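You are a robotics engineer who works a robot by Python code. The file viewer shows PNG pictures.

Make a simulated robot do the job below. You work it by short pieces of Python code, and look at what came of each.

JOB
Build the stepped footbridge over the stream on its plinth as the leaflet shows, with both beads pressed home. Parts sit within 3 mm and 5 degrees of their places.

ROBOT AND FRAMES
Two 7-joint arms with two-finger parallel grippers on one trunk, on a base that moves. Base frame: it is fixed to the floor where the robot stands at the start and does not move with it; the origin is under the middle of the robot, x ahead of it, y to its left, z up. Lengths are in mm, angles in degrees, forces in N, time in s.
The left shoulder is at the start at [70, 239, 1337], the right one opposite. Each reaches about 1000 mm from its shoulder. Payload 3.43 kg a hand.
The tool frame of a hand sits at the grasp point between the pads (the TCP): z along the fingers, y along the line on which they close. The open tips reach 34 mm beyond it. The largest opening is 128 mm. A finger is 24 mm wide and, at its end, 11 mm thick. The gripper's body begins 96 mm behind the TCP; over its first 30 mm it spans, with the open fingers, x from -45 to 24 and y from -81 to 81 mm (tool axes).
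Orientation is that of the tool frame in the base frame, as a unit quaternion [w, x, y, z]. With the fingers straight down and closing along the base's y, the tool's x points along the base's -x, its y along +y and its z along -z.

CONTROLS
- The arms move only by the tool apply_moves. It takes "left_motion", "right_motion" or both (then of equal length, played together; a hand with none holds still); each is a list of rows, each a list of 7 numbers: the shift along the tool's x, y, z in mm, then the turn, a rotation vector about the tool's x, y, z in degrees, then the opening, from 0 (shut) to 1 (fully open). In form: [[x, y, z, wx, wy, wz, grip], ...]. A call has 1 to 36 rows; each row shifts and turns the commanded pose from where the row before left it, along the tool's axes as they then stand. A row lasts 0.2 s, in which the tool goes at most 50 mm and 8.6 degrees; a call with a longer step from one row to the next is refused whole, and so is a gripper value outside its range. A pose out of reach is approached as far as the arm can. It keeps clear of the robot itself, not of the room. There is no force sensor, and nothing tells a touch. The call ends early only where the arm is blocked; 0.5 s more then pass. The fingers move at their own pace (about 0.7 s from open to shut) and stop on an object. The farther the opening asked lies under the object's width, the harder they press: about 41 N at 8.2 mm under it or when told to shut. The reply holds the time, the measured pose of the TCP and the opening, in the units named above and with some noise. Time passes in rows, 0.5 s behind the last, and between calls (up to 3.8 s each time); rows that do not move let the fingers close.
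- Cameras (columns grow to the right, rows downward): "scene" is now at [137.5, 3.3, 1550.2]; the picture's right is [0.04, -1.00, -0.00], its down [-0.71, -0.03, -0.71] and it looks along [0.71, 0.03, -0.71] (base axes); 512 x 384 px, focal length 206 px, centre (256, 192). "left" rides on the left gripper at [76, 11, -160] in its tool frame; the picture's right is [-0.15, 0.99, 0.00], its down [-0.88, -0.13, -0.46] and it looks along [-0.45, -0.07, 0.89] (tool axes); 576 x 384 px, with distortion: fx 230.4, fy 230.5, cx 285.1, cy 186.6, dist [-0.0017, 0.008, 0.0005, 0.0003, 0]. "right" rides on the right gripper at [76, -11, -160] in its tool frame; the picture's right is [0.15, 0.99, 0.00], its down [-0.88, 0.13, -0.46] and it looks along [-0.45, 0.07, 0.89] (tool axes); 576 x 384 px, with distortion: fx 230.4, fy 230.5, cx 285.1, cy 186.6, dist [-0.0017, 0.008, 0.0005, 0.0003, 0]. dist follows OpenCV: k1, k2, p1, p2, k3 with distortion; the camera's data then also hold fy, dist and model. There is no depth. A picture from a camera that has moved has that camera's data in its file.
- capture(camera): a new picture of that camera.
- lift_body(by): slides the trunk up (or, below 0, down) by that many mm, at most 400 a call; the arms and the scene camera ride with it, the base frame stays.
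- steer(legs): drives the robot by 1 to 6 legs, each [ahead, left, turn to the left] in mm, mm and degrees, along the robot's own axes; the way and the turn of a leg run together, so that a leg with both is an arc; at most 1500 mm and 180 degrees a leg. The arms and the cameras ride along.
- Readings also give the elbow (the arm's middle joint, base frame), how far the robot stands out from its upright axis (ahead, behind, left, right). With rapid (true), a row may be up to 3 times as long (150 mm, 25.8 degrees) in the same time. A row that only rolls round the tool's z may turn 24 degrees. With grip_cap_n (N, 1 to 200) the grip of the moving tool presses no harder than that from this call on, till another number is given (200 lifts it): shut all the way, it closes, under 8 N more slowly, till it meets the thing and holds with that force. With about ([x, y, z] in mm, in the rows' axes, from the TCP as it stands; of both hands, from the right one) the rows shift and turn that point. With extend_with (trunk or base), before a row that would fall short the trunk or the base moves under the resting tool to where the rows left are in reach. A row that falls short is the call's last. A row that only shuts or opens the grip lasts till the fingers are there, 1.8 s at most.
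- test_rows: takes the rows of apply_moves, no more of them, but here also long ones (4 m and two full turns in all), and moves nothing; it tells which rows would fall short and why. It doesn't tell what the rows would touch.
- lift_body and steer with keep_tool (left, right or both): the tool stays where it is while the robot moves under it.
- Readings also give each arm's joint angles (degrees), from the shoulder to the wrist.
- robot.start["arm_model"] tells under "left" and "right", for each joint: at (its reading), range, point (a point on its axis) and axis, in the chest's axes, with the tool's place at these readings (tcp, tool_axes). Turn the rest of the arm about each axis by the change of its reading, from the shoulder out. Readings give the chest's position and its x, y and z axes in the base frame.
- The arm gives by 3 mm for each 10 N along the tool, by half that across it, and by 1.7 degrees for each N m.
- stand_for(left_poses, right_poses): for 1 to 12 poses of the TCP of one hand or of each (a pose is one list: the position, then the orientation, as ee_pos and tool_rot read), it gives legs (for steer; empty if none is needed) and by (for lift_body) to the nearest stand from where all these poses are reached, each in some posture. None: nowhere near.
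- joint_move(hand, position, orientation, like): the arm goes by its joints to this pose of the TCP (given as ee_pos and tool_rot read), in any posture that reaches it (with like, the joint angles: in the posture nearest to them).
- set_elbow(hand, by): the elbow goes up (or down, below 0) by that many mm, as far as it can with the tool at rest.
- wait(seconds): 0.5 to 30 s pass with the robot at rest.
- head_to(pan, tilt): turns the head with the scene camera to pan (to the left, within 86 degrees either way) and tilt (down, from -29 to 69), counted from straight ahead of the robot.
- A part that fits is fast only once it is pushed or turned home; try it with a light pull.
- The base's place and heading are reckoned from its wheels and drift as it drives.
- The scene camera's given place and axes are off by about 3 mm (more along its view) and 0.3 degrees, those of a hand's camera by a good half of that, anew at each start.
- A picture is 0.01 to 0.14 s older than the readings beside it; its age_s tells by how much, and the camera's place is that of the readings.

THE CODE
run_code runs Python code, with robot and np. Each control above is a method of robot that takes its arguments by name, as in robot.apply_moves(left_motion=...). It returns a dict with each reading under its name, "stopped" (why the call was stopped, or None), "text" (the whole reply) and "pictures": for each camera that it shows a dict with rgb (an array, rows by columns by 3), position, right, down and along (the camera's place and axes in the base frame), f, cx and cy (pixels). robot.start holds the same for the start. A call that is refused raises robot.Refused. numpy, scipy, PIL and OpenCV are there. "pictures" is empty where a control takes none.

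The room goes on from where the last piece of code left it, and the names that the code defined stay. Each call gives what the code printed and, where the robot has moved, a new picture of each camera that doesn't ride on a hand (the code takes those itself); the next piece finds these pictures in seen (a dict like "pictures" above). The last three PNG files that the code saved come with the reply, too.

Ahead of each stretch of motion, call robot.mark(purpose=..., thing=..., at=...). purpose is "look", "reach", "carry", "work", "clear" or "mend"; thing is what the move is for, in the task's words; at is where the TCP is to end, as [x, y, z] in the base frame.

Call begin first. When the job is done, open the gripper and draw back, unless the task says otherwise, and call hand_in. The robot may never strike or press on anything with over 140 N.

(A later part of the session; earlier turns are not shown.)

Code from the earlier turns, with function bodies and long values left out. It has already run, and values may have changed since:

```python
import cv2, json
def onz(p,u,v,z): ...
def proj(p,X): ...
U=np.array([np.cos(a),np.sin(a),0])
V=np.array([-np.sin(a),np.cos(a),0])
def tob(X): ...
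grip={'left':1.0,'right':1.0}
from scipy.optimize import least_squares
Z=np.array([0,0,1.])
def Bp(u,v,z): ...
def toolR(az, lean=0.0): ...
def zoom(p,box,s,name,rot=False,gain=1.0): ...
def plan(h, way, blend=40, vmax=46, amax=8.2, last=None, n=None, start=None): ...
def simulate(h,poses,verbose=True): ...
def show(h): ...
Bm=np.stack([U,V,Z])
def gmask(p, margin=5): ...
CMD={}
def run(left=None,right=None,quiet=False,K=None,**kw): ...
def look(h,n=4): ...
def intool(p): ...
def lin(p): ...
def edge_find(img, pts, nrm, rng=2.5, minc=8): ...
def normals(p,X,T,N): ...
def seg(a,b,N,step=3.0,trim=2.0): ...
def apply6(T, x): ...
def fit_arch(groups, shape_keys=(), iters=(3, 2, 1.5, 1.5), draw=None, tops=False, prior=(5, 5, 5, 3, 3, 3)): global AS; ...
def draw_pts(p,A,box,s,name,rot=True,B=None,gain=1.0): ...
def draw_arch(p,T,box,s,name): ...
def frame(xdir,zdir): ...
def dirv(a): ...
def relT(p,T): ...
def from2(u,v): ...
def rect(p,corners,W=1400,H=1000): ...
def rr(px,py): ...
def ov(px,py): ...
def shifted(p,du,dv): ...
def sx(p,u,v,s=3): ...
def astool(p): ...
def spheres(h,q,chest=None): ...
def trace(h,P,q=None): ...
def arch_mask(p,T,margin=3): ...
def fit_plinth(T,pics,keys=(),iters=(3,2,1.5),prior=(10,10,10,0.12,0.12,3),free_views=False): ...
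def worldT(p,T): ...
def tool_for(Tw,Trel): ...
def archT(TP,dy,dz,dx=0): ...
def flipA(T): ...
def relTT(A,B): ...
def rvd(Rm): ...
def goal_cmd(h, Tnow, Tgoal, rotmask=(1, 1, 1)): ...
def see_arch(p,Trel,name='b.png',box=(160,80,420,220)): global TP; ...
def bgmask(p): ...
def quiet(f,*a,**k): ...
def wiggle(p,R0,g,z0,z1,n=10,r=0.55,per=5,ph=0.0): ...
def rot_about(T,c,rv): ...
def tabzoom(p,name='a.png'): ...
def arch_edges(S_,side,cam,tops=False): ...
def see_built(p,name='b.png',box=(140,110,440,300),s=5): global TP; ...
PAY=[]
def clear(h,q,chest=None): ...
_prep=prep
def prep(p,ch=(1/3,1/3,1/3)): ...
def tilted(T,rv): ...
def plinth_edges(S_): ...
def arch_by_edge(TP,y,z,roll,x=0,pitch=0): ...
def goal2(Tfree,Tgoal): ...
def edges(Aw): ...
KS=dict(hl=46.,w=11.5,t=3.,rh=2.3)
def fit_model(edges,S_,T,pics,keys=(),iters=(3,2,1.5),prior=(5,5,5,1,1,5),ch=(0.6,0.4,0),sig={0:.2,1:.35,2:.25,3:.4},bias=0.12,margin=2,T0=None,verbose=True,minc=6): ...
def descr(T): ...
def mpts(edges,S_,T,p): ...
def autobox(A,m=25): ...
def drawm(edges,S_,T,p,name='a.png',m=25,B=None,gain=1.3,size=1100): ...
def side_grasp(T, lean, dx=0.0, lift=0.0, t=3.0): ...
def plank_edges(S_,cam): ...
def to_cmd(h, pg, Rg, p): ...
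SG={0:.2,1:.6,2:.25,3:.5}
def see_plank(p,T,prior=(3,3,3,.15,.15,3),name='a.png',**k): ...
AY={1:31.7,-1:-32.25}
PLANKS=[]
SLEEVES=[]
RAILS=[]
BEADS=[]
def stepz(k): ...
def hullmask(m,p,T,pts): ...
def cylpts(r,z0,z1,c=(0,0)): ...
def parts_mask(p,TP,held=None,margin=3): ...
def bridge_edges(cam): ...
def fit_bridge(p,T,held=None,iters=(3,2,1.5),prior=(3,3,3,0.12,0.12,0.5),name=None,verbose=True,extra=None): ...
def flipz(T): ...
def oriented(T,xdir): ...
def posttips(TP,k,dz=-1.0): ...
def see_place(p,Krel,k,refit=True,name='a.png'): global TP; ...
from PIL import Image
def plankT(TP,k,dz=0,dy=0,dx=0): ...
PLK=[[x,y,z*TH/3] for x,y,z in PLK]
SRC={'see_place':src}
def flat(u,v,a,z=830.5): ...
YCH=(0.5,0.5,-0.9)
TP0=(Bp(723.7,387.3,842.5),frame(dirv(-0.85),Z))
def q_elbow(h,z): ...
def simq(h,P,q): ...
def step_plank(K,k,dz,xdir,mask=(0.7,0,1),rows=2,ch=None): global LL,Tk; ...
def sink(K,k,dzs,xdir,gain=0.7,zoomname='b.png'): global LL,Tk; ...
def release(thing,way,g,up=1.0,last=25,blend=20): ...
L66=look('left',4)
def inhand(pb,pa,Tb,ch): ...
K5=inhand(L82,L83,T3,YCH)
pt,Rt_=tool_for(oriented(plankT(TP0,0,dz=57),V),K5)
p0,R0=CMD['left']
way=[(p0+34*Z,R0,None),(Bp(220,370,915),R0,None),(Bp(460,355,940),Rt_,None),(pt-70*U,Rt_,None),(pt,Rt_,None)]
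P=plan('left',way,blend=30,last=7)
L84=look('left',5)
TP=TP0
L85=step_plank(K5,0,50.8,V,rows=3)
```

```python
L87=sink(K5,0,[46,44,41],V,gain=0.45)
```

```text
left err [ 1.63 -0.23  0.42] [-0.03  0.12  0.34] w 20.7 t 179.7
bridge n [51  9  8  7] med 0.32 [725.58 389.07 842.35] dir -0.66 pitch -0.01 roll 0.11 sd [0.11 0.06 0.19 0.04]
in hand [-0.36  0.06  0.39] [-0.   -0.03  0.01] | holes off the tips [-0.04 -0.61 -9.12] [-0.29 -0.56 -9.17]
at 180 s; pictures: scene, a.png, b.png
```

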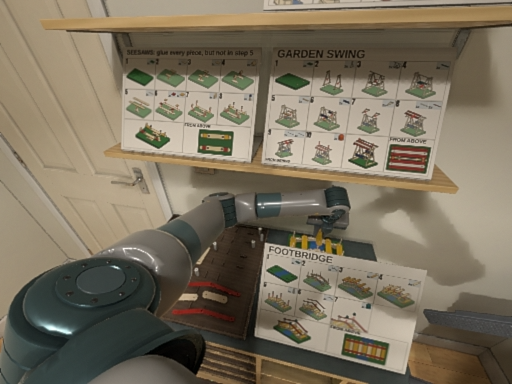

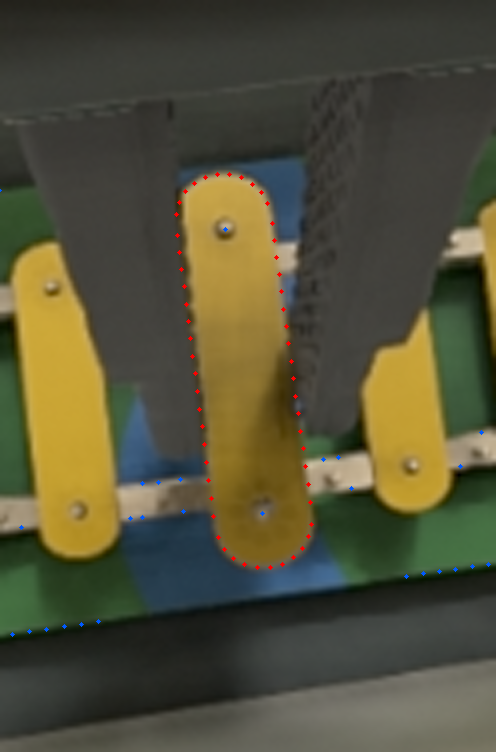

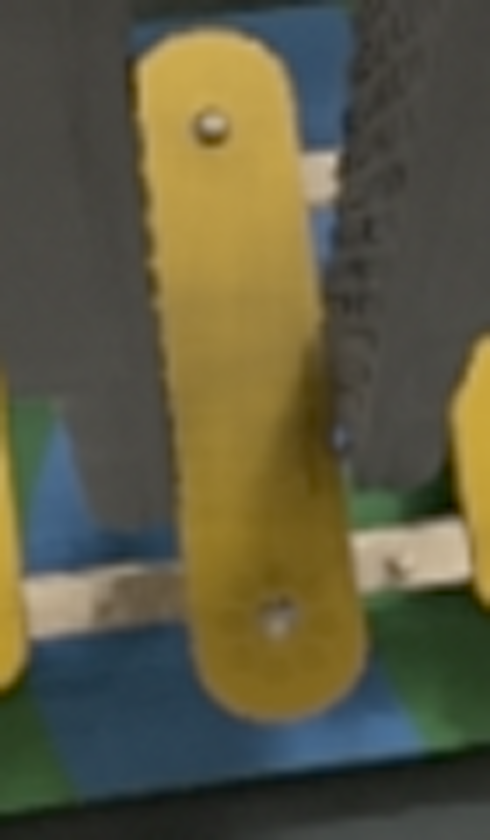

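```python
L88=sink(K5,0,[37,30,21,12,5,1.5,0.2,0.2],V,gain=0.3)
show('left')
```

```text
left err [-0.37 -0.41  0.4 ] [-0.04  0.04  0.29] w 20.7 t 181.4
bridge n [46 11  7 19] med 0.37 [724.23 387.78 841.59] dir -0.67 pitch -0.04 roll -0.12 sd [0.11 0.05 0.15 0.03]
in hand [-0.02  0.12  0.07] [-0.04  0.07  0.12] | holes off the tips [ -0.65   0.62 -48.8 ] [ -0.72   0.67 -48.48]
left tcp [723.7 382.5 923.2] tips [723.8 395.2 891.6] w 20.7 q [  55.   34.  -65.   92. -140.   91.   80.] elbow [ 390.  214. 1134.] {'shelf': (65, 'wrist'), 'leaf': (43, 'fore'), 'wall': (76, 'cam'), 'glue': (83, 'body'), 'bench': (131, 'body'), 'pay-leaf': (125, 'load')}
at 181 s; pictures: scene, a.png, b.png
```

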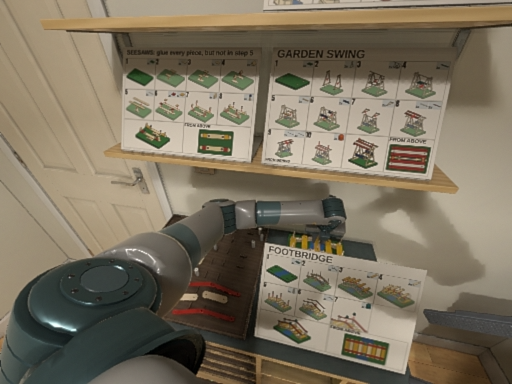

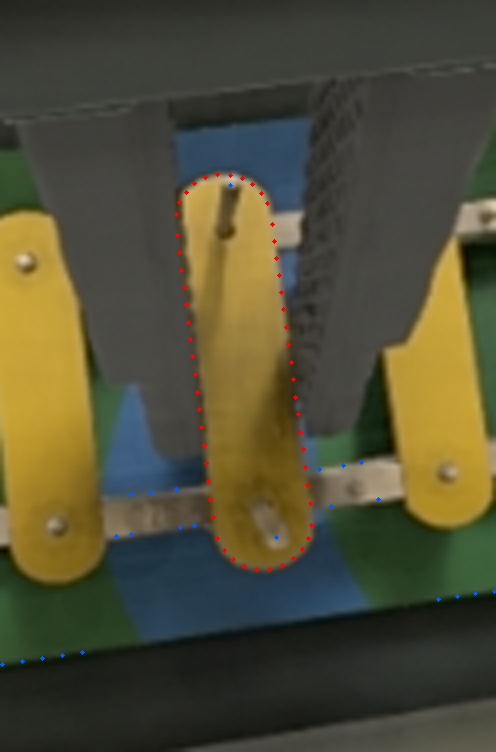

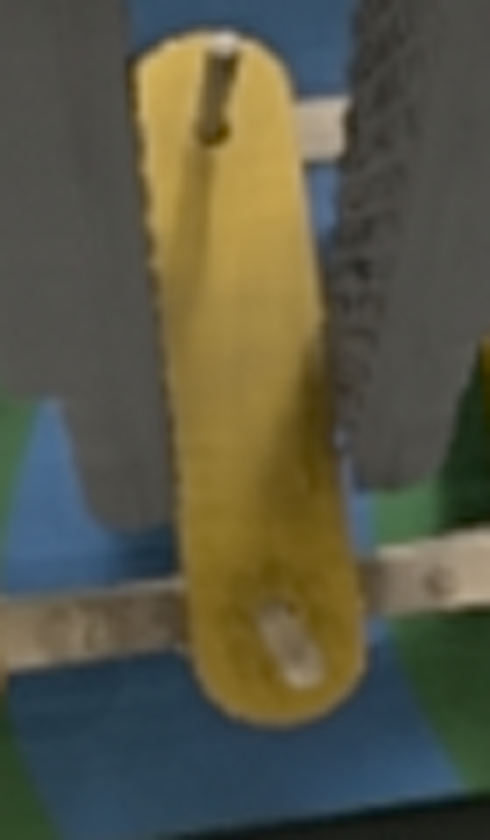

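```python
p0,R0=CMD['left']; g=30/128
P=release('fifth yellow plank',[(p0+40*Z,R0,g),(Bp(690,383,965),R0,g)],g,up=0,blend=10)
for p,R,_ in P: print(tob(p))
run(left=P,quiet=True)
PLANKS.append(0); PAY[:]=[]
L89=look('left',4)
TP=fit_bridge(L89,TP)
Tq=see_plank(L89,plankT(TP,0),ch=YCH,prior=(1,1,3,1,1,2))
print(relTT(plankT(TP,0),Tq)[0])
Image.fromarray(L89['rgb']).resize((1152,768),Image.LANCZOS).save('b.png')
def end_grasp(T,az,depth=4.2,dx=0.0,dy=0.0):
    # tool y along the plank, tool x (camera side) nearest to az; tips depth below the top
    o,Ra=T; z=-Ra[:,2]; x=Ra[:,1]*np.sign(Ra[:,1]@dirv(az)); Rt=np.stack([x,np.cross(z,x),z],1)
    return o+depth*z+dx*x+dy*Rt[:,1]-34*z,Rt
CCH=(0.5,0.5,0)
C3=see_plank(L66,flat(261.5,277,83),prior=(6,6,2,.15,.15,5),ch=CCH,iters=(6,3,2,1.5),name=None)
C3=flat(*tob(C3[0])[:2],83)
pg,Rg=end_grasp(C3,0); print(tob(pg))
ph=pg+50*Z; go=100/128
P=plan('left',[(Bp(600,375,958),toolR(80,18),g),(Bp(450,325,932),toolR(42,9),0.5),(Bp(300,283,920),Rg,go),(ph,Rg,go)],blend=40)
q=trace('left',P); simq('left',[(pg,Rg,g)],q)
```

```text
left 4 rows; end q [  56.   38.  -63.   99. -137.   95.   80.] elbow [ 357.  219. 1153.] {'shelf': (23, 'wrist', 3), 'leaf': (43, 'fore', 0), 'wall': (75, 'cam', 0), 'glue': (83, 'body', 0), 'bench': (131, 'body', 0), 'pay-leaf': (125, 'load', 0)}
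[723.7 382.5 923.2]
[723.7 382.5 923.2]
[723.7 382.5 940. ]
[711.1 382.7 963.9]
[690. 383. 965.]
left err [-1.84  0.83 -0.48] [-0.02 -0.05  0.18] w 29.8 t 183.2
bridge n [59 10  9  8] med 0.32 [724.21 388.74 842.95] dir -0.82 pitch -0.00 roll 0.07 sd [0.12 0.05 0.17 0.04]
fit n [29] med 0.74 sd [0.3  0.32 1.87 0.99 1.   0.45]
[723.6  388.83 890.55] dir 89.30 pitch 0.25 roll 0.02 | in tool [-22.63  35.46  70.59] tip below top -37.96
[ 0.4  0.6 -1.1]
fit n [67] med 0.22 sd [0.19 0.55 0.62 0.15 0.15 0.17]
[261.74 279.9  830.57] dir 83.35 pitch 0.02 roll -0.02 | in tool [-52.55 214.79  66.2 ] tip below top -36.8
[261.7 279.9 860.3]
0 [671. 381. 964.] [  55.   41.  -62.  101. -135.   94.   77.]  [ 338.  217. 1154.] {'shelf': (24, 'wrist')}
1 [635. 378. 961.] [  54.   46.  -61.  104. -132.   91.   73.]  [ 299.  210. 1161.] {'shelf': (25, 'wrist')}
2 [593. 371. 956.] [  52.   53.  -61.  107. -128.   87.   65.]  [ 253.  199. 1174.] {'shelf': (27, 'wrist')}
3 [560. 362. 951.] [  50.   58.  -61.  109. -124.   83.   57.]  [ 219.  187. 1186.] {'shelf': (30, 'wrist')}
4 [530. 352. 946.] [  49.   62.  -61.  110. -121.   79.   48.]  [ 190.  175. 1199.] {'shelf': (30, 'fore'), 'leaf': (59, 'body')}
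5 [500. 342. 941.] [  47.   66.  -62.  111. -117.   76.   38.]  [ 164.  162. 1214.] {'shelf': (28, 'fore'), 'leaf': (50, 'body')}
6 [470. 332. 936.] [  46.   70.  -62.  112. -113.   73.   27.]  [ 142.  149. 1228.] {'shelf': (27, 'fore')}
7 [443. 323. 932.] [  45.   74.  -63.  112. -110.   71.   17.]  [ 125.  138. 1242.] {'shelf': (26, 'fore')}
8 [419. 316. 930.] [  44.   76.  -64.  112. -108.   69.    7.]  [ 112.  129. 1253.] {'shelf': (25, 'fore')}
9 [396. 310. 928.] [  43.   79.  -64.  112. -106.   68.   -2.]  [ 101.  120. 1265.] {'shelf': (25, 'fore')}
10 [372. 303. 926.] [  43.   81.  -65.  112. -105.   68.  -12.]  [  91.  111. 1276.] {'shelf': (26, 'fore')}
11 [349. 297. 924.] [  42.   84.  -66.  111. -104.   67.  -22.]  [  82.  102. 1287.] {'shelf': (27, 'fore')}
12 [325. 290. 922.] [  41.   86.  -67.  111. -103.   66.  -31.]  [  74.   93. 1297.] {'shelf': (28, 'fore')}
13 [296. 284. 918.] [  40.   88.  -68.  111. -102.   64.  -40.]  [  65.   83. 1310.] {'shelf': (32, 'fore')}
14 [275. 281. 914.] [  38.   90.  -69.  110. -101.   61.  -44.]  [  59.   76. 1320.] {'shelf': (35, 'fore')}
15 [262. 280. 910.] [  38.   91.  -70.  109. -101.   59.  -46.]  [  56.   71. 1325.] {'shelf': (37, 'fore')}
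[  35.   87.  -72.  105. -104.   55.  -45.] [  66.   84. 1299.] {'shelf': (62, 'fore', 0), 'leaf': (175, 'cam', 0), 'wall': (137, 'body', 0), 'glue': (510, 'cam', 0), 'bench': (89, 'body', 0)}
at 183 s; pictures: scene, a.png, b.png
```

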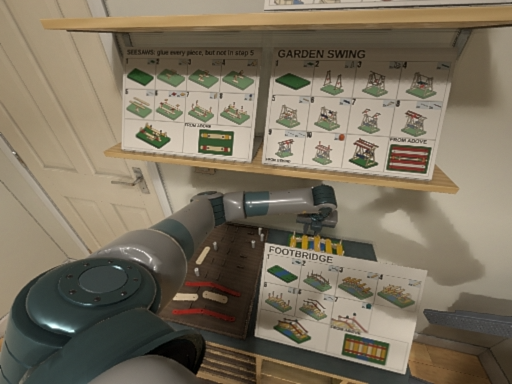

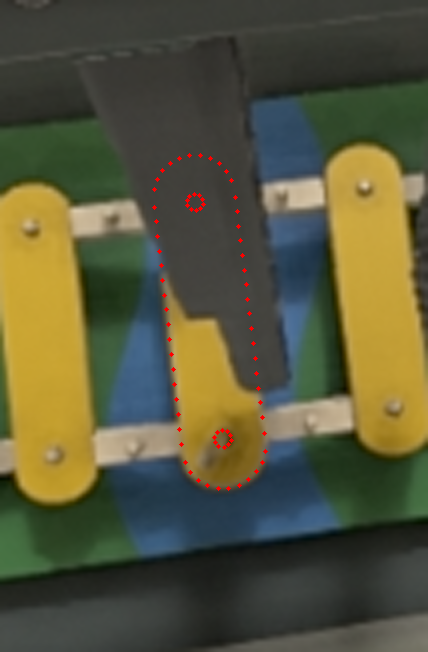

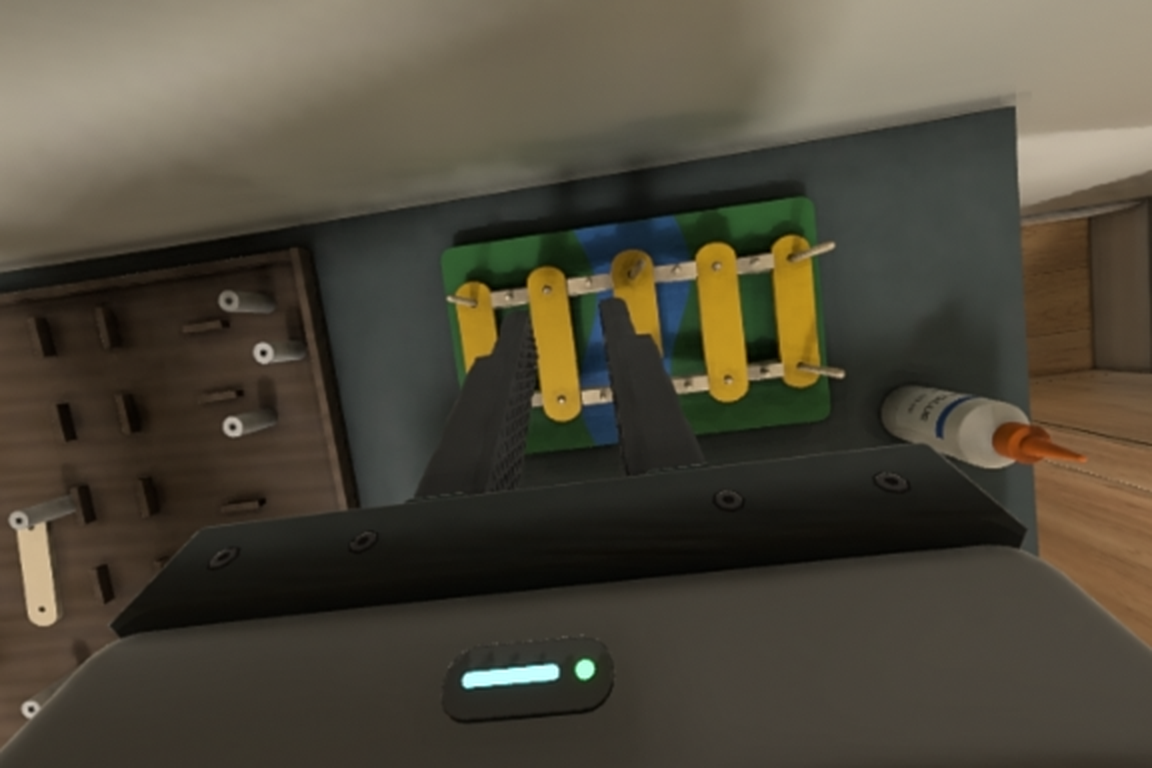

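```python
for z in(940,950,960): print(tob(onz(L89,543,229,z)))
robot.mark(purpose='reach',thing='first cream plank',at=list(map(float,pg)))
run(left=P+[P[-1]])
L90=look('left',5)
C3=see_plank(L90,C3,prior=(6,6,3,.15,.15,5),ch=CCH,iters=(6,3,2,1.5))
Image.fromarray(L90['rgb']).resize((1152,768),Image.LANCZOS).save('b.png')
```

```text
[895.4 312.2 940. ]
[885.8 316.3 950. ]
[876.2 320.4 960. ]
left err [-0.33 -3.39  1.13] [0.03 0.1  0.2 ] w 99.8 t 187.7
left tcp [261.5 277.9 911. ] tips [261.5 277.9 877. ] w 99.8 q [  37.   92.  -69.  110. -101.   59.  -45.] elbow [  56.   72. 1326.] {'shelf': (38, 'fore'), 'leaf': (178, 'cam'), 'wall': (139, 'body'), 'glue': (518, 'cam'), 'bench': (139, 'body')}
fit n [76] med 0.38 sd [0.08 0.14 0.39 0.15 0.15 0.12]
[263.22 277.58 830.26] dir 83.43 pitch 0.00 roll 0.01 | in tool [ 1.83 -1.24 81.17] tip below top -47.15
at 188 s; pictures: scene, a.png, b.png
```

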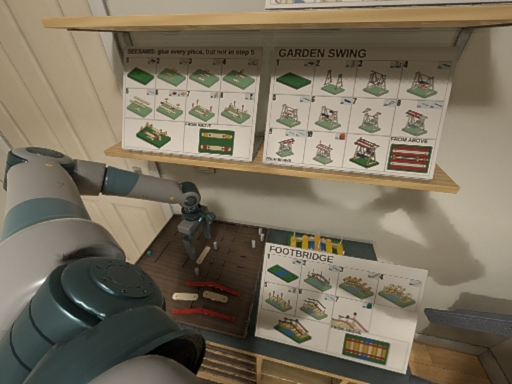

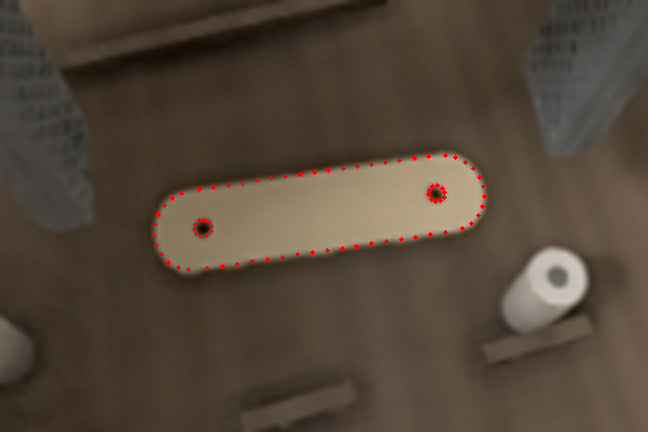

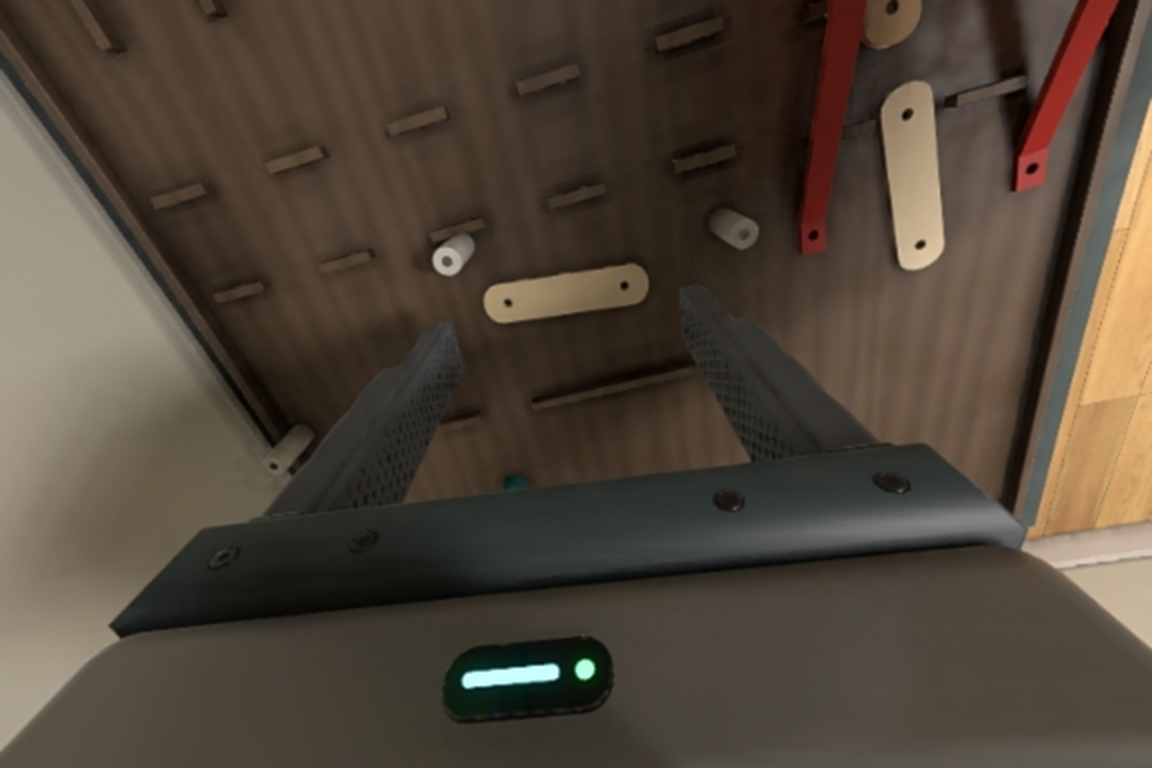

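```python
pg,Rg=end_grasp(C3,0,depth=4.3)
pc,Rc=to_cmd('left',pg,Rg,L90); go=98/128
P=plan('left',[(pc+25*Z,Rc,go),(pc,Rc,go)],last=4,blend=5)
run(left=P+[P[-1]],quiet=True,K=0)
L91=look('left',5)
C3=see_plank(L91,C3,prior=(3,3,3,.15,.15,3),ch=CCH,iters=(4,3,2,1.5))
print(relT(L91,C3)[1].round(3))
```

```text
left err [-2.22  0.3   0.73] [-0.03  0.11 -0.12] w 98.4 t 189.1
fit n [76] med 0.28 sd [0.07 0.12 0.27 0.15 0.15 0.12]
[261.31 278.79 830.2 ] dir 83.57 pitch -0.01 roll 0.04 | in tool [ 0.25  0.39 30.03] tip below top 3.98
[[-0. -1. -0.]
 [-1.  0.  0.]
 [-0.  0. -1.]]
at 189 s; pictures: scene, a.png
```

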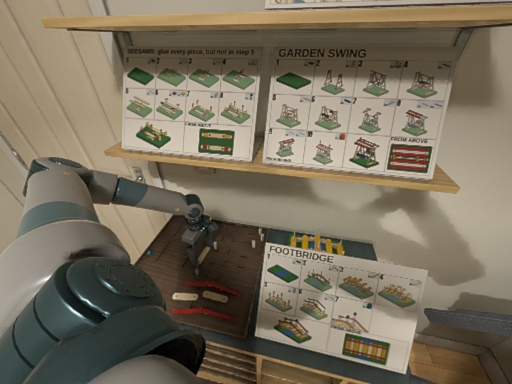

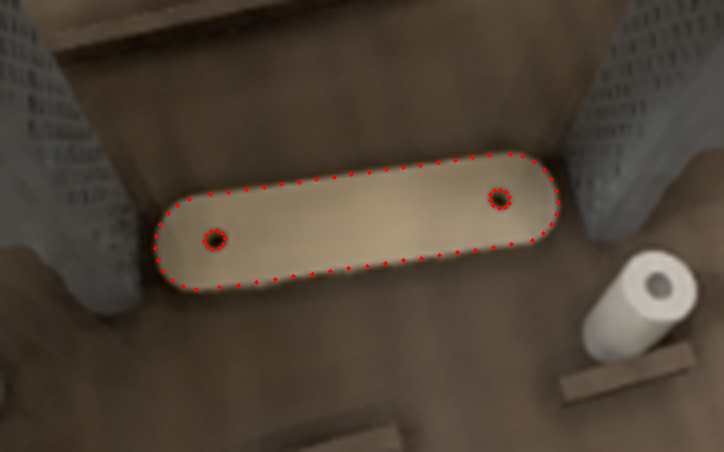

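```python
p0,R0=CMD['left']; gc=80/128
run(left=[(p0-0.4*Z,R0,go),(p0-0.4*Z,R0,gc)],quiet=True,K=0,grip_cap_n=20)
L92=look('left',5)
def inhand2(pb,pa,Tb,ch):
    Kb=relT(pb,Tb); T=worldT(pa,Kb)
    T=fit_model(plank_edges,KS,T,[pa],(),prior=(2,2,1,.5,.3,3),sig=SG,margin=1,ch=ch,iters=(4,3,2,1.5),minc=4)
    K=relT(pa,T); print('K',K[0].round(2),'moved',(K[0]-Kb[0]).round(2),rvd(K[1]@Kb[1].T).round(2)); drawm(plank_edges,KS,T,pa,'c.png',m=40,size=800)
    PAY[:]=[K[0]+K[1]@np.array([s*45,0,0]) for s in(-1,1)]
    return K
K6=inhand2(L91,L92,C3,CCH)
def planktool(k,dz,K,az=0):
    for xd in(V,-V):
        pt,Rt_=tool_for(oriented(plankT(TP0,k,dz=dz),xd),K)
        if Rt_[:,0]@dirv(az)>0: return pt,Rt_,xd
pt,Rt_,xd=planktool(-1,20,K6); print(tob(pt))
p0,R0=CMD['left']
ph=pt+(946-tob(pt)[2])*Z
way=[(p0+56*Z,R0,None),(Bp(400,315,930),R0,None),(Bp(560,375,945),Rt_,None),(ph-40*U,Rt_,None),(pt+6*Z-3*U,Rt_,None),(pt,Rt_,None)]
P=plan('left',way,blend=20,last=6)
q=trace('left',P); simq('left',[(pt-20*Z,Rt_,.1)],q)
for p,R,_ in P: print(tob(p+R@K6[0]).round(),end=' ')
```

```text
left err [-2.04  0.15  0.91] [-0.01  0.02 -0.12] w 88.5 t 190.1
fit n [64] med 0.3 sd [0.11 0.21 0.49 0.48 0.31 0.17]
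K [-0.1  0.1 29.3] moved [-0.4 -0.2 -0.8] [-0.1 -0.2  0.1]
[699.7 387.5 932.5]
0 [263. 279. 878.] [  35.   88.  -70.  107. -103.   57.  -44.]  [  62.   81. 1305.] {'shelf': (54, 'fore')}
1 [270. 281. 912.] [  37.   90.  -68.  109. -101.   61.  -44.]  [  58.   75. 1318.] {'shelf': (36, 'fore')}
2 [311. 291. 920.] [  40.   86.  -66.  110. -103.   67.  -40.]  [  72.   93. 1296.] {'shelf': (28, 'fore')}
3 [353. 302. 925.] [  43.   81.  -64.  110. -104.   72.  -37.]  [  92.  113. 1271.] {'shelf': (24, 'fore')}
4 [394. 314. 929.] [  46.   75.  -64.  109. -106.   77.  -34.]  [ 118.  134. 1249.] {'shelf': (20, 'fore')}
5 [435. 328. 933.] [  49.   70.  -64.  106. -107.   82.  -31.]  [ 148.  156. 1229.] {'shelf': (18, 'fore')}
6 [476. 343. 937.] [  52.   64.  -64.  103. -107.   85.  -28.]  [ 182.  176. 1213.] {'shelf': (19, 'fore')}
7 [517. 359. 941.] [  54.   58.  -64.   99. -108.   88.  -26.]  [ 219.  195. 1201.] {'shelf': (21, 'fore'), 'wall': (59, 'body')}
8 [557. 373. 944.] [  57.   53.  -64.   94. -109.   90.  -24.]  [ 259.  210. 1193.] {'shelf': (23, 'fore'), 'wall': (46, 'body')}
9 [600. 380. 945.] [  59.   47.  -65.   90. -110.   91.  -23.]  [ 299.  222. 1187.] {'shelf': (25, 'elbow'), 'wall': (39, 'body')}
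10 [644. 385. 946.] [  61.   42.  -66.   85. -111.   92.  -23.]  [ 340.  231. 1183.] {'shelf': (23, 'elbow'), 'wall': (33, 'body')}
11 [671. 387. 943.] [  62.   38.  -66.   81. -112.   92.  -22.]  [ 367.  234. 1181.] {'shelf': (23, 'elbow'), 'wall': (31, 'body')}
12 [687. 388. 940.] [  63.   36.  -67.   79. -113.   92.  -22.]  [ 383.  235. 1179.] {'shelf': (24, 'elbow'), 'wall': (31, 'body')}
13 [696. 388. 937.] [  63.   35.  -67.   78. -113.   91.  -22.]  [ 392.  235. 1177.] {'shelf': (25, 'elbow'), 'wall': (31, 'body')}
14 [700. 388. 932.] [  63.   34.  -67.   77. -113.   91.  -23.]  [ 396.  234. 1175.] {'shelf': (27, 'elbow'), 'wall': (31, 'body')}
[  61.   34.  -68.   76. -114.   89.  -23.] [ 398.  231. 1167.] {'shelf': (36, 'elbow', 0), 'leaf': (95, 'fore', 0), 'wall': (31, 'body', 0), 'glue': (117, 'cam', 0), 'bench': (139, 'body', 0), 'pay-leaf': (123, 'load', 0)}
[263. 279. 849.] [270. 281. 883.] [311. 291. 891.] [352. 302. 896.] [394. 314. 900.] [435. 328. 904.] [476. 343. 908.] [516. 359. 912.] [557. 373. 915.] [600. 380. 916.] [644. 385. 917.] [671. 387. 914.] [687. 387. 910.] [696. 387. 908.] [700. 387. 903.]
at 190 s; pictures: scene, c.png
```

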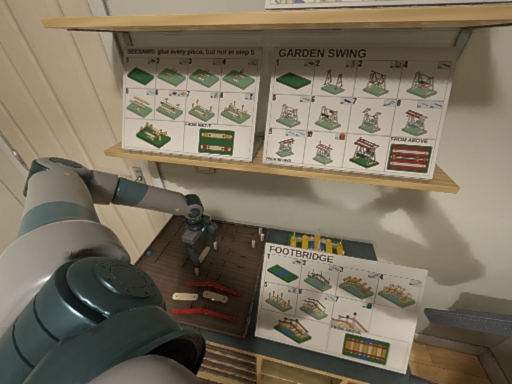

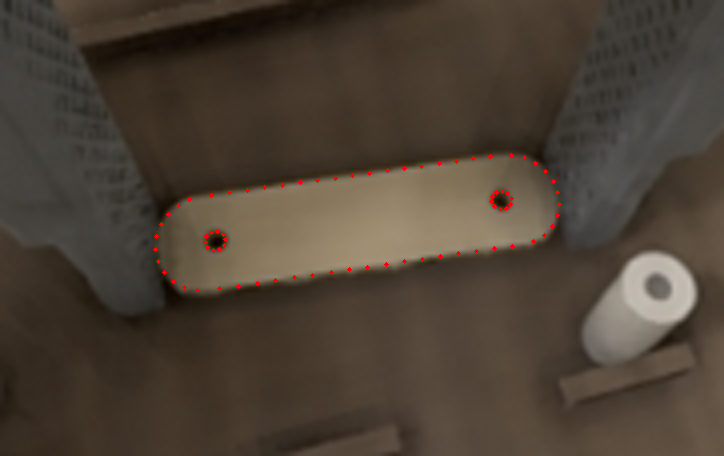

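```python
pt=pt-2*U
way=[(p0+62*Z,R0,None),(Bp(400,305,928),R0,None),(Bp(560,370,946),Rt_,None),(ph-45*U+2*Z,Rt_,None),(pt+6*Z-3*U,Rt_,None),(pt,Rt_,None)]
P=plan('left',way,blend=20,last=6); simulate('left',P)
robot.mark(purpose='carry',thing='first cream plank',at=list(map(float,pt-20*Z+2*U)))
run(left=P+[P[-1]])
L93=look('left',5)
PCH=CCH
exec(SRC['see_place'].replace("ch=(0.5,0.5,-0.9)","ch=PCH"))
Image.fromarray(L93['rgb']).resize((1152,768),Image.LANCZOS).save('b.png')
TP=TP0
Tk=see_place(L93,K6,-1)
```

```text
left 15 rows; end q [  62.   35.  -67.   78. -113.   91.  -23.] elbow [ 392.  234. 1176.] {'shelf': (20, 'fore', 5), 'leaf': (77, 'finger', 7), 'wall': (31, 'body', 11), 'glue': (135, 'cam', 14), 'bench': (106, 'body', 0), 'pay-leaf': (96, 'load', 7)}
left err [0.17 0.54 0.87] [-0.28  0.1  -0.13] w 88.5 t 194.4
left tcp [697.8 387.8 933. ] tips [697.9 387.7 899. ] w 88.5 q [  63.   35.  -68.   78. -112.   91.  -22.] elbow [ 392.  233. 1182.] {'shelf': (24, 'elbow'), 'leaf': (106, 'finger'), 'wall': (32, 'body'), 'glue': (135, 'cam'), 'bench': (161, 'body'), 'pay-leaf': (126, 'load')}
bridge n [29 15 12 13] med 0.59 [725.25 387.65 843.68] dir -0.72 pitch 0.09 roll -0.11 sd [0.22 0.06 0.19 0.05]
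in hand [ 0.35 -0.03 -0.38] [ 0.05 -0.02 -0.15] | holes off the tips [-3.06 -0.06 12.18] [-2.94 -0.01 12.05]
at 194 s; pictures: scene, b.png, a.png
```

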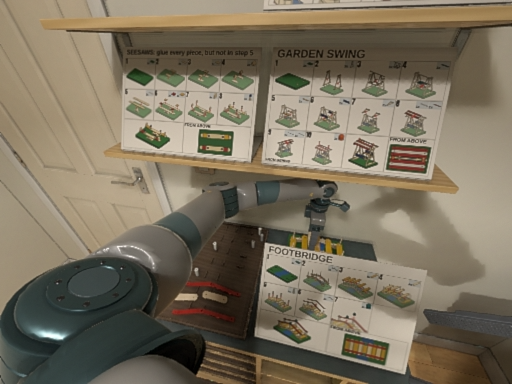

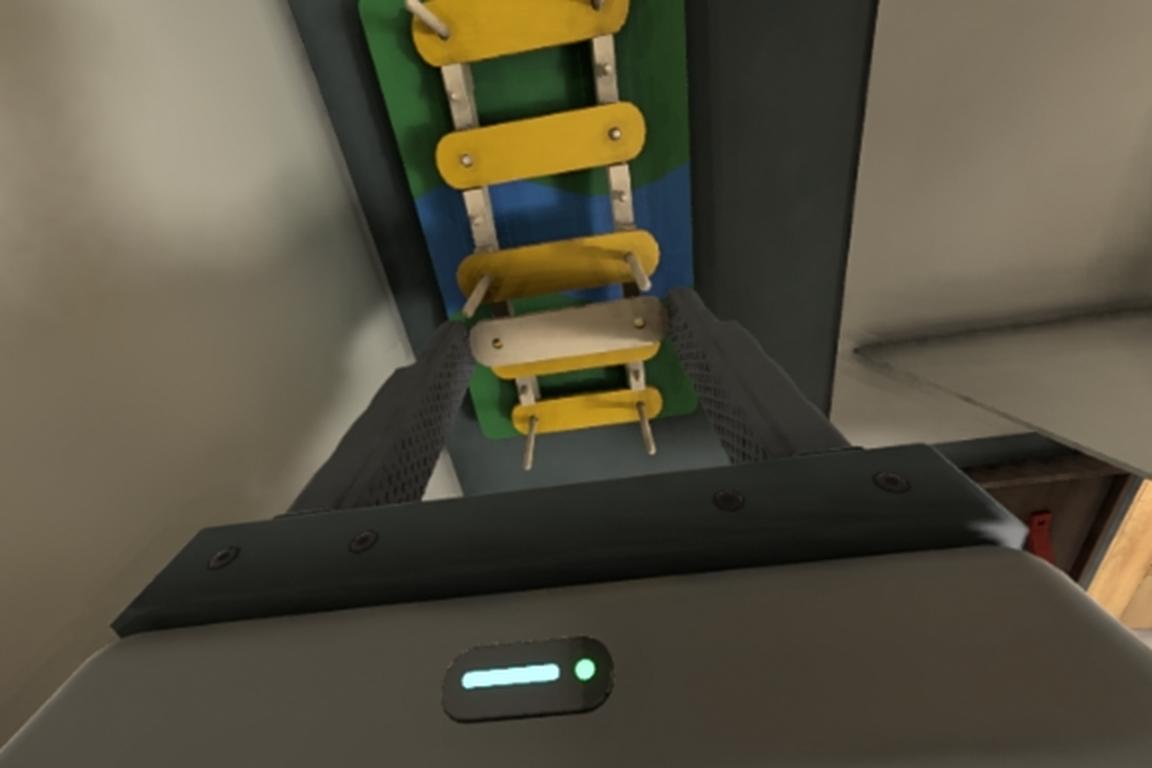

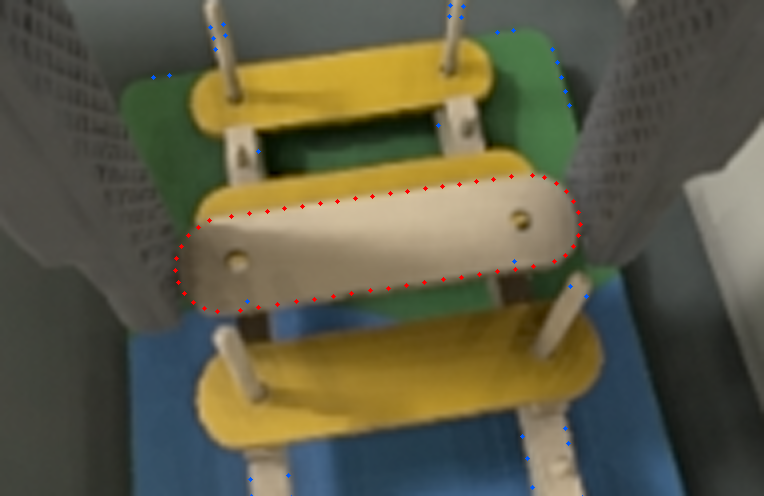

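```python
def check_planks(p,ks,held=None,chs={}):
    out=[]
    for k in ks:
        m=np.full((384,576),255,np.uint8)
        if held is not None: hullmask(m,p,held,PLK)
        for k2 in PLANKS:
            if k2!=k and abs(k2)<abs(k): hullmask(m,p,plankT(TP,k2),PLK)
        q=dict(p); q['pmask']=cv2.erode(m,np.ones((5,5),np.uint8))
        T=fit_model(plank_edges,KS,plankT(TP,k),[q],(),prior=(1.5,1.5,0.05,.05,.05,1),sig=SG,margin=1,ch=YCH if k%2==0 else CCH,verbose=False,minc=4)
        d=TP[1].T@(T[0]-plankT(TP,k)[0]); print(k,d.round(2),rvd(T[1]@plankT(TP,k)[1].T).round(2)); out.append(d)
    return out
check_planks(L93,[-4,0,2],Tk)
pk=np.vstack([posttips(TP,k,-0.5) for k in(-4,-3,0,1,2,3)])
draw_pts(L93,proj(L93,pk),(210,20,340,245),5,'a.png',rot=False,gain=1.3)
```

```text
-4 [ 0.5  0.  -0. ] [-0.   0.  -0.2]
0 [-0.6  0.6 -0. ] [-0.   0.  -0.3]
2 [-0.7  0.2 -0. ] [-0.  0.  0.]
at 194 s; pictures: a.png
```

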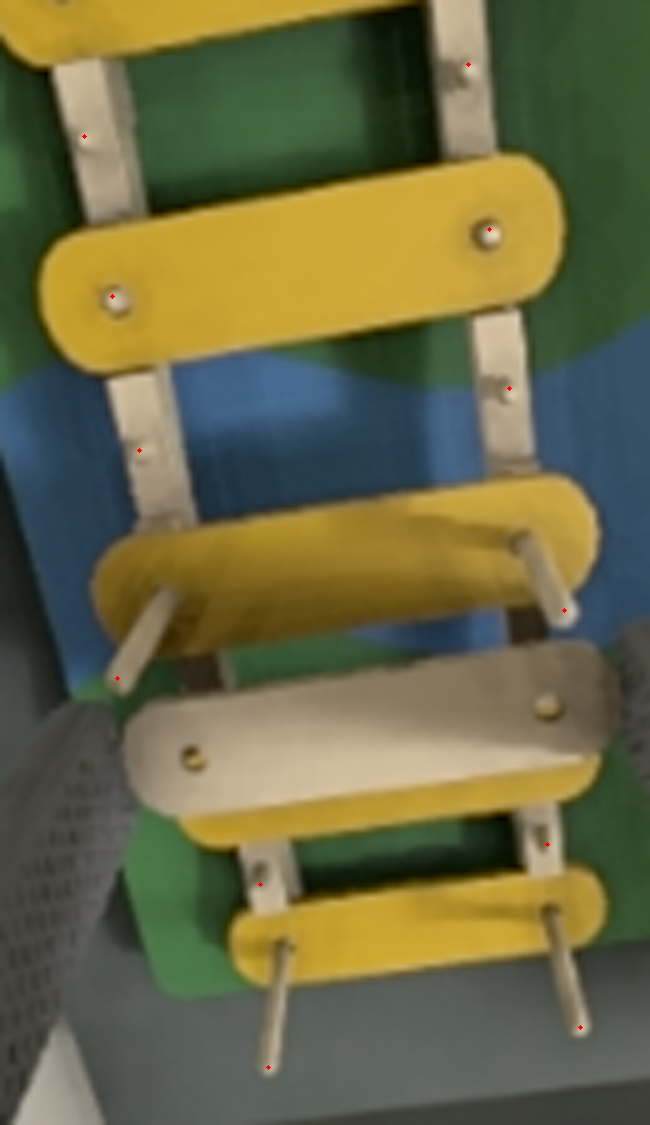

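```python
def others_mask(p,TP,k,held,margin=2):
    m=np.full((384,576),255,np.uint8)
    for k2 in PLANKS:
        if abs(k2)<abs(k): hullmask(m,p,plankT(TP,k2),PLK)
    for k2,s in SLEEVES: hullmask(m,p,TP,cylpts(6,stepz(k2)+5,stepz(k2)+44,(24*k2,AY[s])))
    for k2 in(-4,0,4):
        for s in(-1,1): hullmask(m,p,TP,cylpts(2,stepz(k2)+5,stepz(k2)+50,(24*k2,AY[s])))
    for s in RAILS:
        for sg in(-1,1): hullmask(m,p,TP,[[sg*x,AY[s]+y,z] for x,z in((0,90),(0,83),(107,58),(107,51)) for y in(-7,7)])
    for s in BEADS: hullmask(m,p,TP,cylpts(9,86,110,(0,AY[s])))
    if held is not None:
        for hp in held[1]: hullmask(m,p,held[0],hp)
    return cv2.erode(m,np.ones((2*margin+1,2*margin+1),np.uint8))
def fit_bridge2(p,T,held=None,iters=(3,2,1.5),prior=(3,3,3,0.15,0.15,0.5),name=None,verbose=True):
    T0=T; img={0:_prep(p,(-0.35,1.2,-0.5)),1:_prep(p,(1,0,0)),'y':_prep(p,(0.5,0.5,-0.9)),'c':_prep(p,(0.3,0.0,0.7))}
    gm=gmask(p,2); YP=[k for k in PLANKS if k%2==0]
    def pix(a): return (np.clip(a[:,1].astype(int),0,383),np.clip(a[:,0].astype(int),0,575))
    def ins(a): return (a[:,0]>4)&(a[:,0]<571)&(a[:,1]>4)&(a[:,1]<379)
    for rng in iters:
        o,Ra=T; cam=Ra.T@(p['position']-o); X,Tg,N,kd=bridge_edges(cam); a,n=normals(p,X@Ra.T+o,Tg@Ra.T,N@Ra.T)
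        m1=gm&parts_mask(p,T,held); m0=m1.copy()
        for s in(-1,1): m0&=arch_mask(p,archT(T,AY[s],0),2)
        ix=pix(a); ok=ins(a)&np.where(kd==0,m0[ix]>0,m1[ix]>0)
        o0,b0,k0=edge_find(img[0],a,n,rng,minc=3); o1,b1,k1=edge_find(img[1],a,n,rng,minc=10)
        off=np.where(kd==0,o0,o1); ok&=np.where(kd==0,k0,k1)
        tg=[(a+off[:,None]*n)[ok]]; nn=[n[ok]]; Xk=[X[ok]]; k_=kd[ok]; sg=[np.array([0.25,0.25,0.35,0.35])[k_]]; bs=[np.where(k_==0,0,0.12)]; idx=[np.zeros(ok.sum(),int)]
        for j,k in enumerate(YP):
            op,Rp=plankT(T,k); Xp,Tp,Np,kp=plank_edges(KS,Rp.T@(p['position']-op)); W=Xp@Rp.T+op
            a,n=normals(p,W,Tp@Rp.T,Np@Rp.T); m=gm&others_mask(p,T,k,held)
            of,b,okk=edge_find(img['y'],a,n,rng,minc=5); okk&=ins(a)&(m[pix(a)]>0)&(kp<2)
            tg.append((a+of[:,None]*n)[okk]); nn.append(n[okk]); Xk.append(((W-o)@Ra)[okk]); sg.append(np.where(kp[okk]==0,0.25,1.2)); bs.append(np.full(okk.sum(),0.12)); idx.append(np.full(okk.sum(),j+1))
        tg,nn,Xk,sg,bs,idx=[np.concatenate(v) for v in(tg,nn,Xk,sg,bs,idx)]; nY=len(YP)
        def f(x):
            o,Ra=apply6(T,x[:6]); d=relTT(T0,(o,Ra)); lev=Bm@np.degrees(np.cross(Z,Ra[:,2]))
            D=np.vstack([np.zeros(3),np.column_stack([x[7:].reshape(nY,2),np.full(nY,x[6])])])
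            return np.concatenate([(((proj(p,(Xk+D[idx])@Ra.T+o)-tg)*nn).sum(1)+bs)/sg,np.concatenate([d[0],lev[:2],rvd(d[1])[2:]])/np.array(prior),x[6:7]/0.4,x[7:]/0.15])
        s=least_squares(f,np.zeros(7+2*nY),loss='soft_l1',max_nfev=20); T=apply6(T,s.x[:6])
    sd=np.sqrt(np.diag(np.linalg.inv(s.jac.T@s.jac)))
    if verbose:
        with np.printoptions(precision=2): print('bridge n',np.bincount(k_,minlength=4),np.bincount(idx)[1:],'med',round(np.median(np.abs(s.fun)),2),descr(T),'sd',sd[[0,1,2,5]],'dz',s.x[6].round(2))
    p['bpts']=proj(p,Xk@T[1].T+T[0])
    if name: draw_pts(p,p['bpts'],autobox(p['bpts'],12),4,name,gain=1.3)
    return T
fit_bridge1=fit_bridge; fit_bridge=fit_bridge2
Tk=see_place(L93,K6,-1)
pk=np.vstack([posttips(TP,k,-0.5) for k in(-4,-3,0,1,2,3)])
draw_pts(L93,proj(L93,pk),(210,20,340,245),5,'b.png',rot=False,gain=1.3)
```

```text
bridge n [29 15 12 13] [50 24 56 23 50] med 0.45 [724.75 387.73 843.42] dir -0.74 pitch 0.34 roll -0.31 sd [0.1  0.05 0.17 0.04] dz -0.38
in hand [ 0.35 -0.03 -0.38] [ 0.05 -0.02 -0.15] | holes off the tips [-2.3  -0.34 12.44] [-2.21 -0.29 12.53]
at 194 s; pictures: a.png, b.png
```

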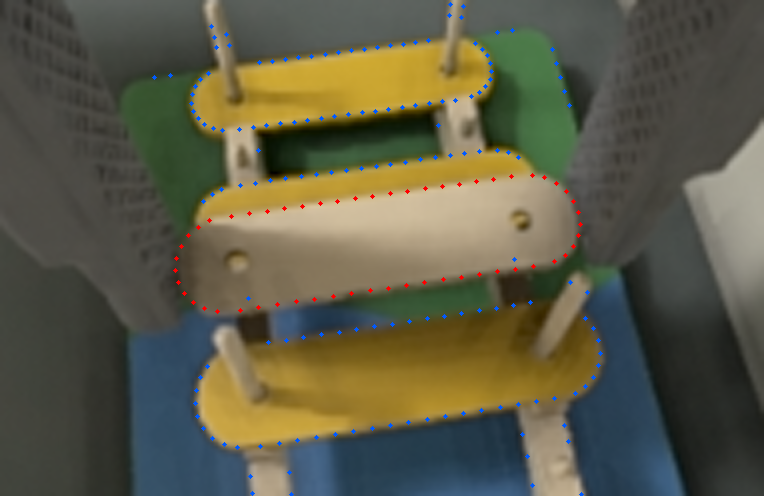

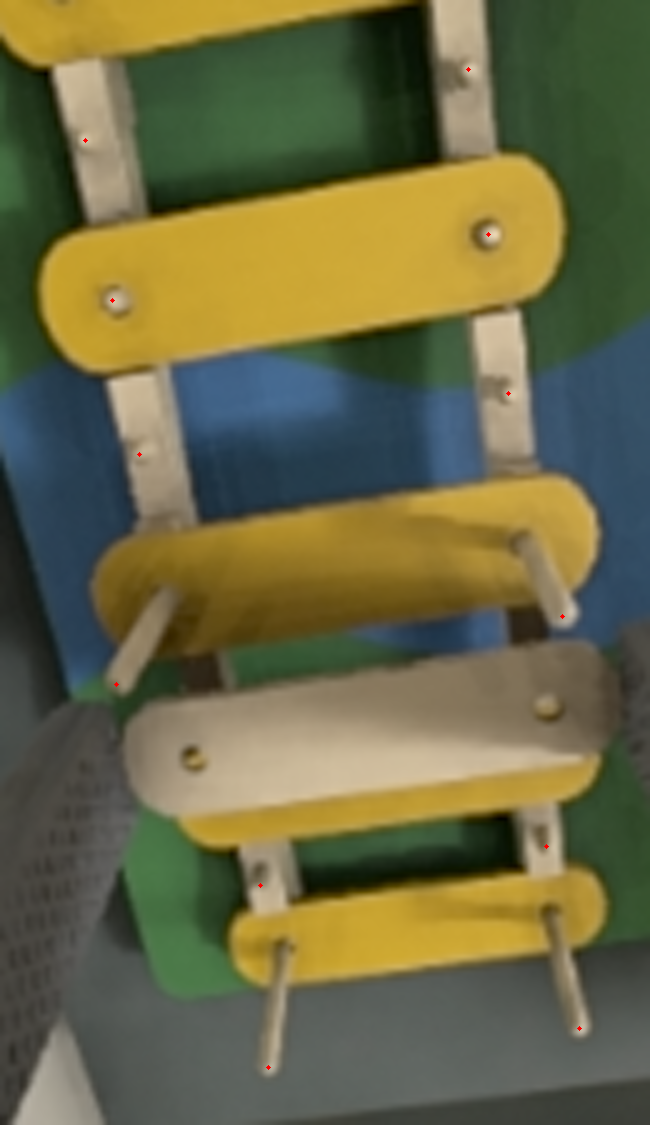

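```python
PCH=(0.2,0.1,0.7)
def step_plank(K,k,dz,xdir,mask=(0.7,0.7,1),rows=2,gain=0.85,via=None):
    global Tk,LL
    Tg=oriented(plankT(TP,k,dz=dz),xdir)
    pg,Rg=goal_cmd('left',Tk,Tg,rotmask=mask); p0,R0=CMD['left']; g=grip['left']
    d=pg-p0; pg=p0+(d@Z)*Z+gain*(d-(d@Z)*Z)
    way=[(pg,Rg,None)] if via is None else [(pg+via*Z,Rg,None),(pg,Rg,None)]
    P=plan('left',way,last=4,blend=2)
    run(left=P+[P[-1]]*(rows-1),quiet=True,K=0)
    LL=look('left',5); Tk=see_place(LL,K,k)
    return LL
Tk=see_place(L93,K6,-1)
L94=step_plank(K6,-1,9.3,xd,via=6)
```

```text
bridge n [29 15 12 13] [50 24 56 23 50] med 0.45 [724.75 387.73 843.42] dir -0.74 pitch 0.34 roll -0.31 sd [0.1  0.05 0.17 0.04] dz -0.38
in hand [ 0.25  0.02 -0.33] [ 0.05 -0.02 -0.09] | holes off the tips [-2.44 -0.38 12.39] [-2.27 -0.34 12.48]
left err [-0.39 -0.05 -0.13] [ 0.04 -0.11  0.33] w 88.5 t 195.4
bridge n [29 15 12  1] [50 23 56 28 34] med 0.43 [724.3  387.51 842.37] dir -0.78 pitch 0.33 roll -0.18 sd [0.1  0.06 0.16 0.05] dz -0.44
in hand [-0.02 -0.05  0.2 ] [-0.02  0.01 -0.09] | holes off the tips [-0.31  0.12  1.36] [-0.78  0.17  1.32]
at 195 s; pictures: scene, a.png
```

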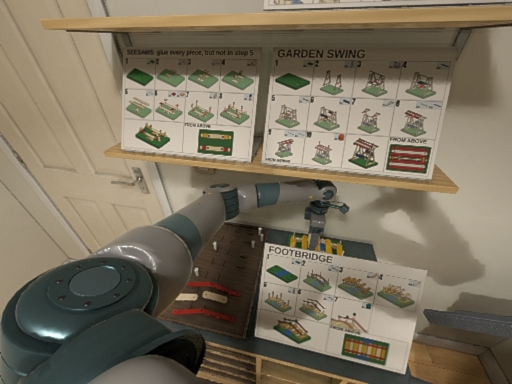

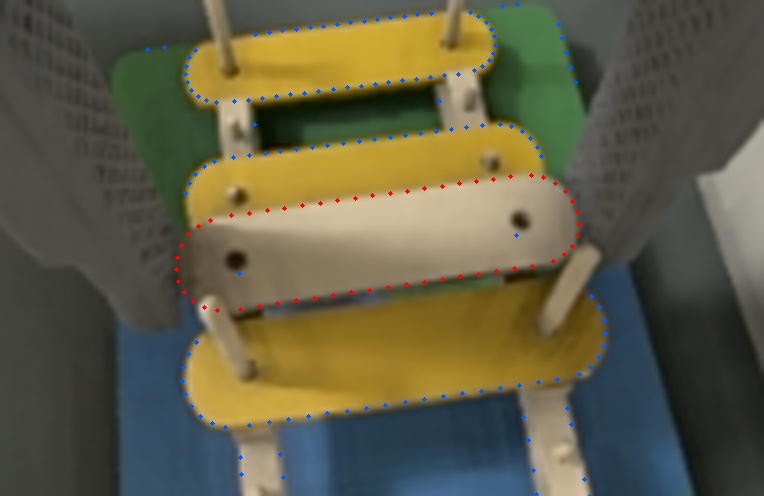

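```python
def sink(K,k,dzs,xdir,gain=0.7,yaw=0.0,zoomname='b.png',box=(225,130,345,200)):
    global Tk,LL
    Tg=oriented(plankT(TP,k,dz=dzs[-1]),xdir)
    pg,Rg=goal_cmd('left',Tk,Tg,rotmask=(0,0,yaw)); p0,R0=CMD['left']; g=grip['left']
    d=pg-p0; lat=gain*(d-(d@Z)*Z)
    P=[(p0+lat+(d@Z+z-dzs[-1])*Z,Rg,g) for z in dzs]
    run(left=P,quiet=True,K=0)
    LL=look('left',5); Tk=see_place(LL,K,k)
    if zoomname: zoom(LL,box,7,zoomname,rot=True,gain=1.4)
    return LL
L95=sink(K6,-1,[9,8,6.5,5,3.8],xd,gain=0.7,yaw=0.7)
```

```text
left err [-0.09  1.41 -0.11] [ 0.02 -0.06  0.11] w 88.5 t 196.7
bridge n [29 15 12  0] [51 21 56 30 33] med 0.44 [724.57 388.41 842.41] dir -0.78 pitch 0.29 roll -0.26 sd [0.1  0.06 0.16 0.05] dz -0.35
in hand [-0.09  0.12  0.3 ] [ 0.    0.02 -0.08] | holes off the tips [-0.32  0.34 -4.37] [-0.2   0.39 -4.3 ]
at 197 s; pictures: scene, a.png, b.png
```

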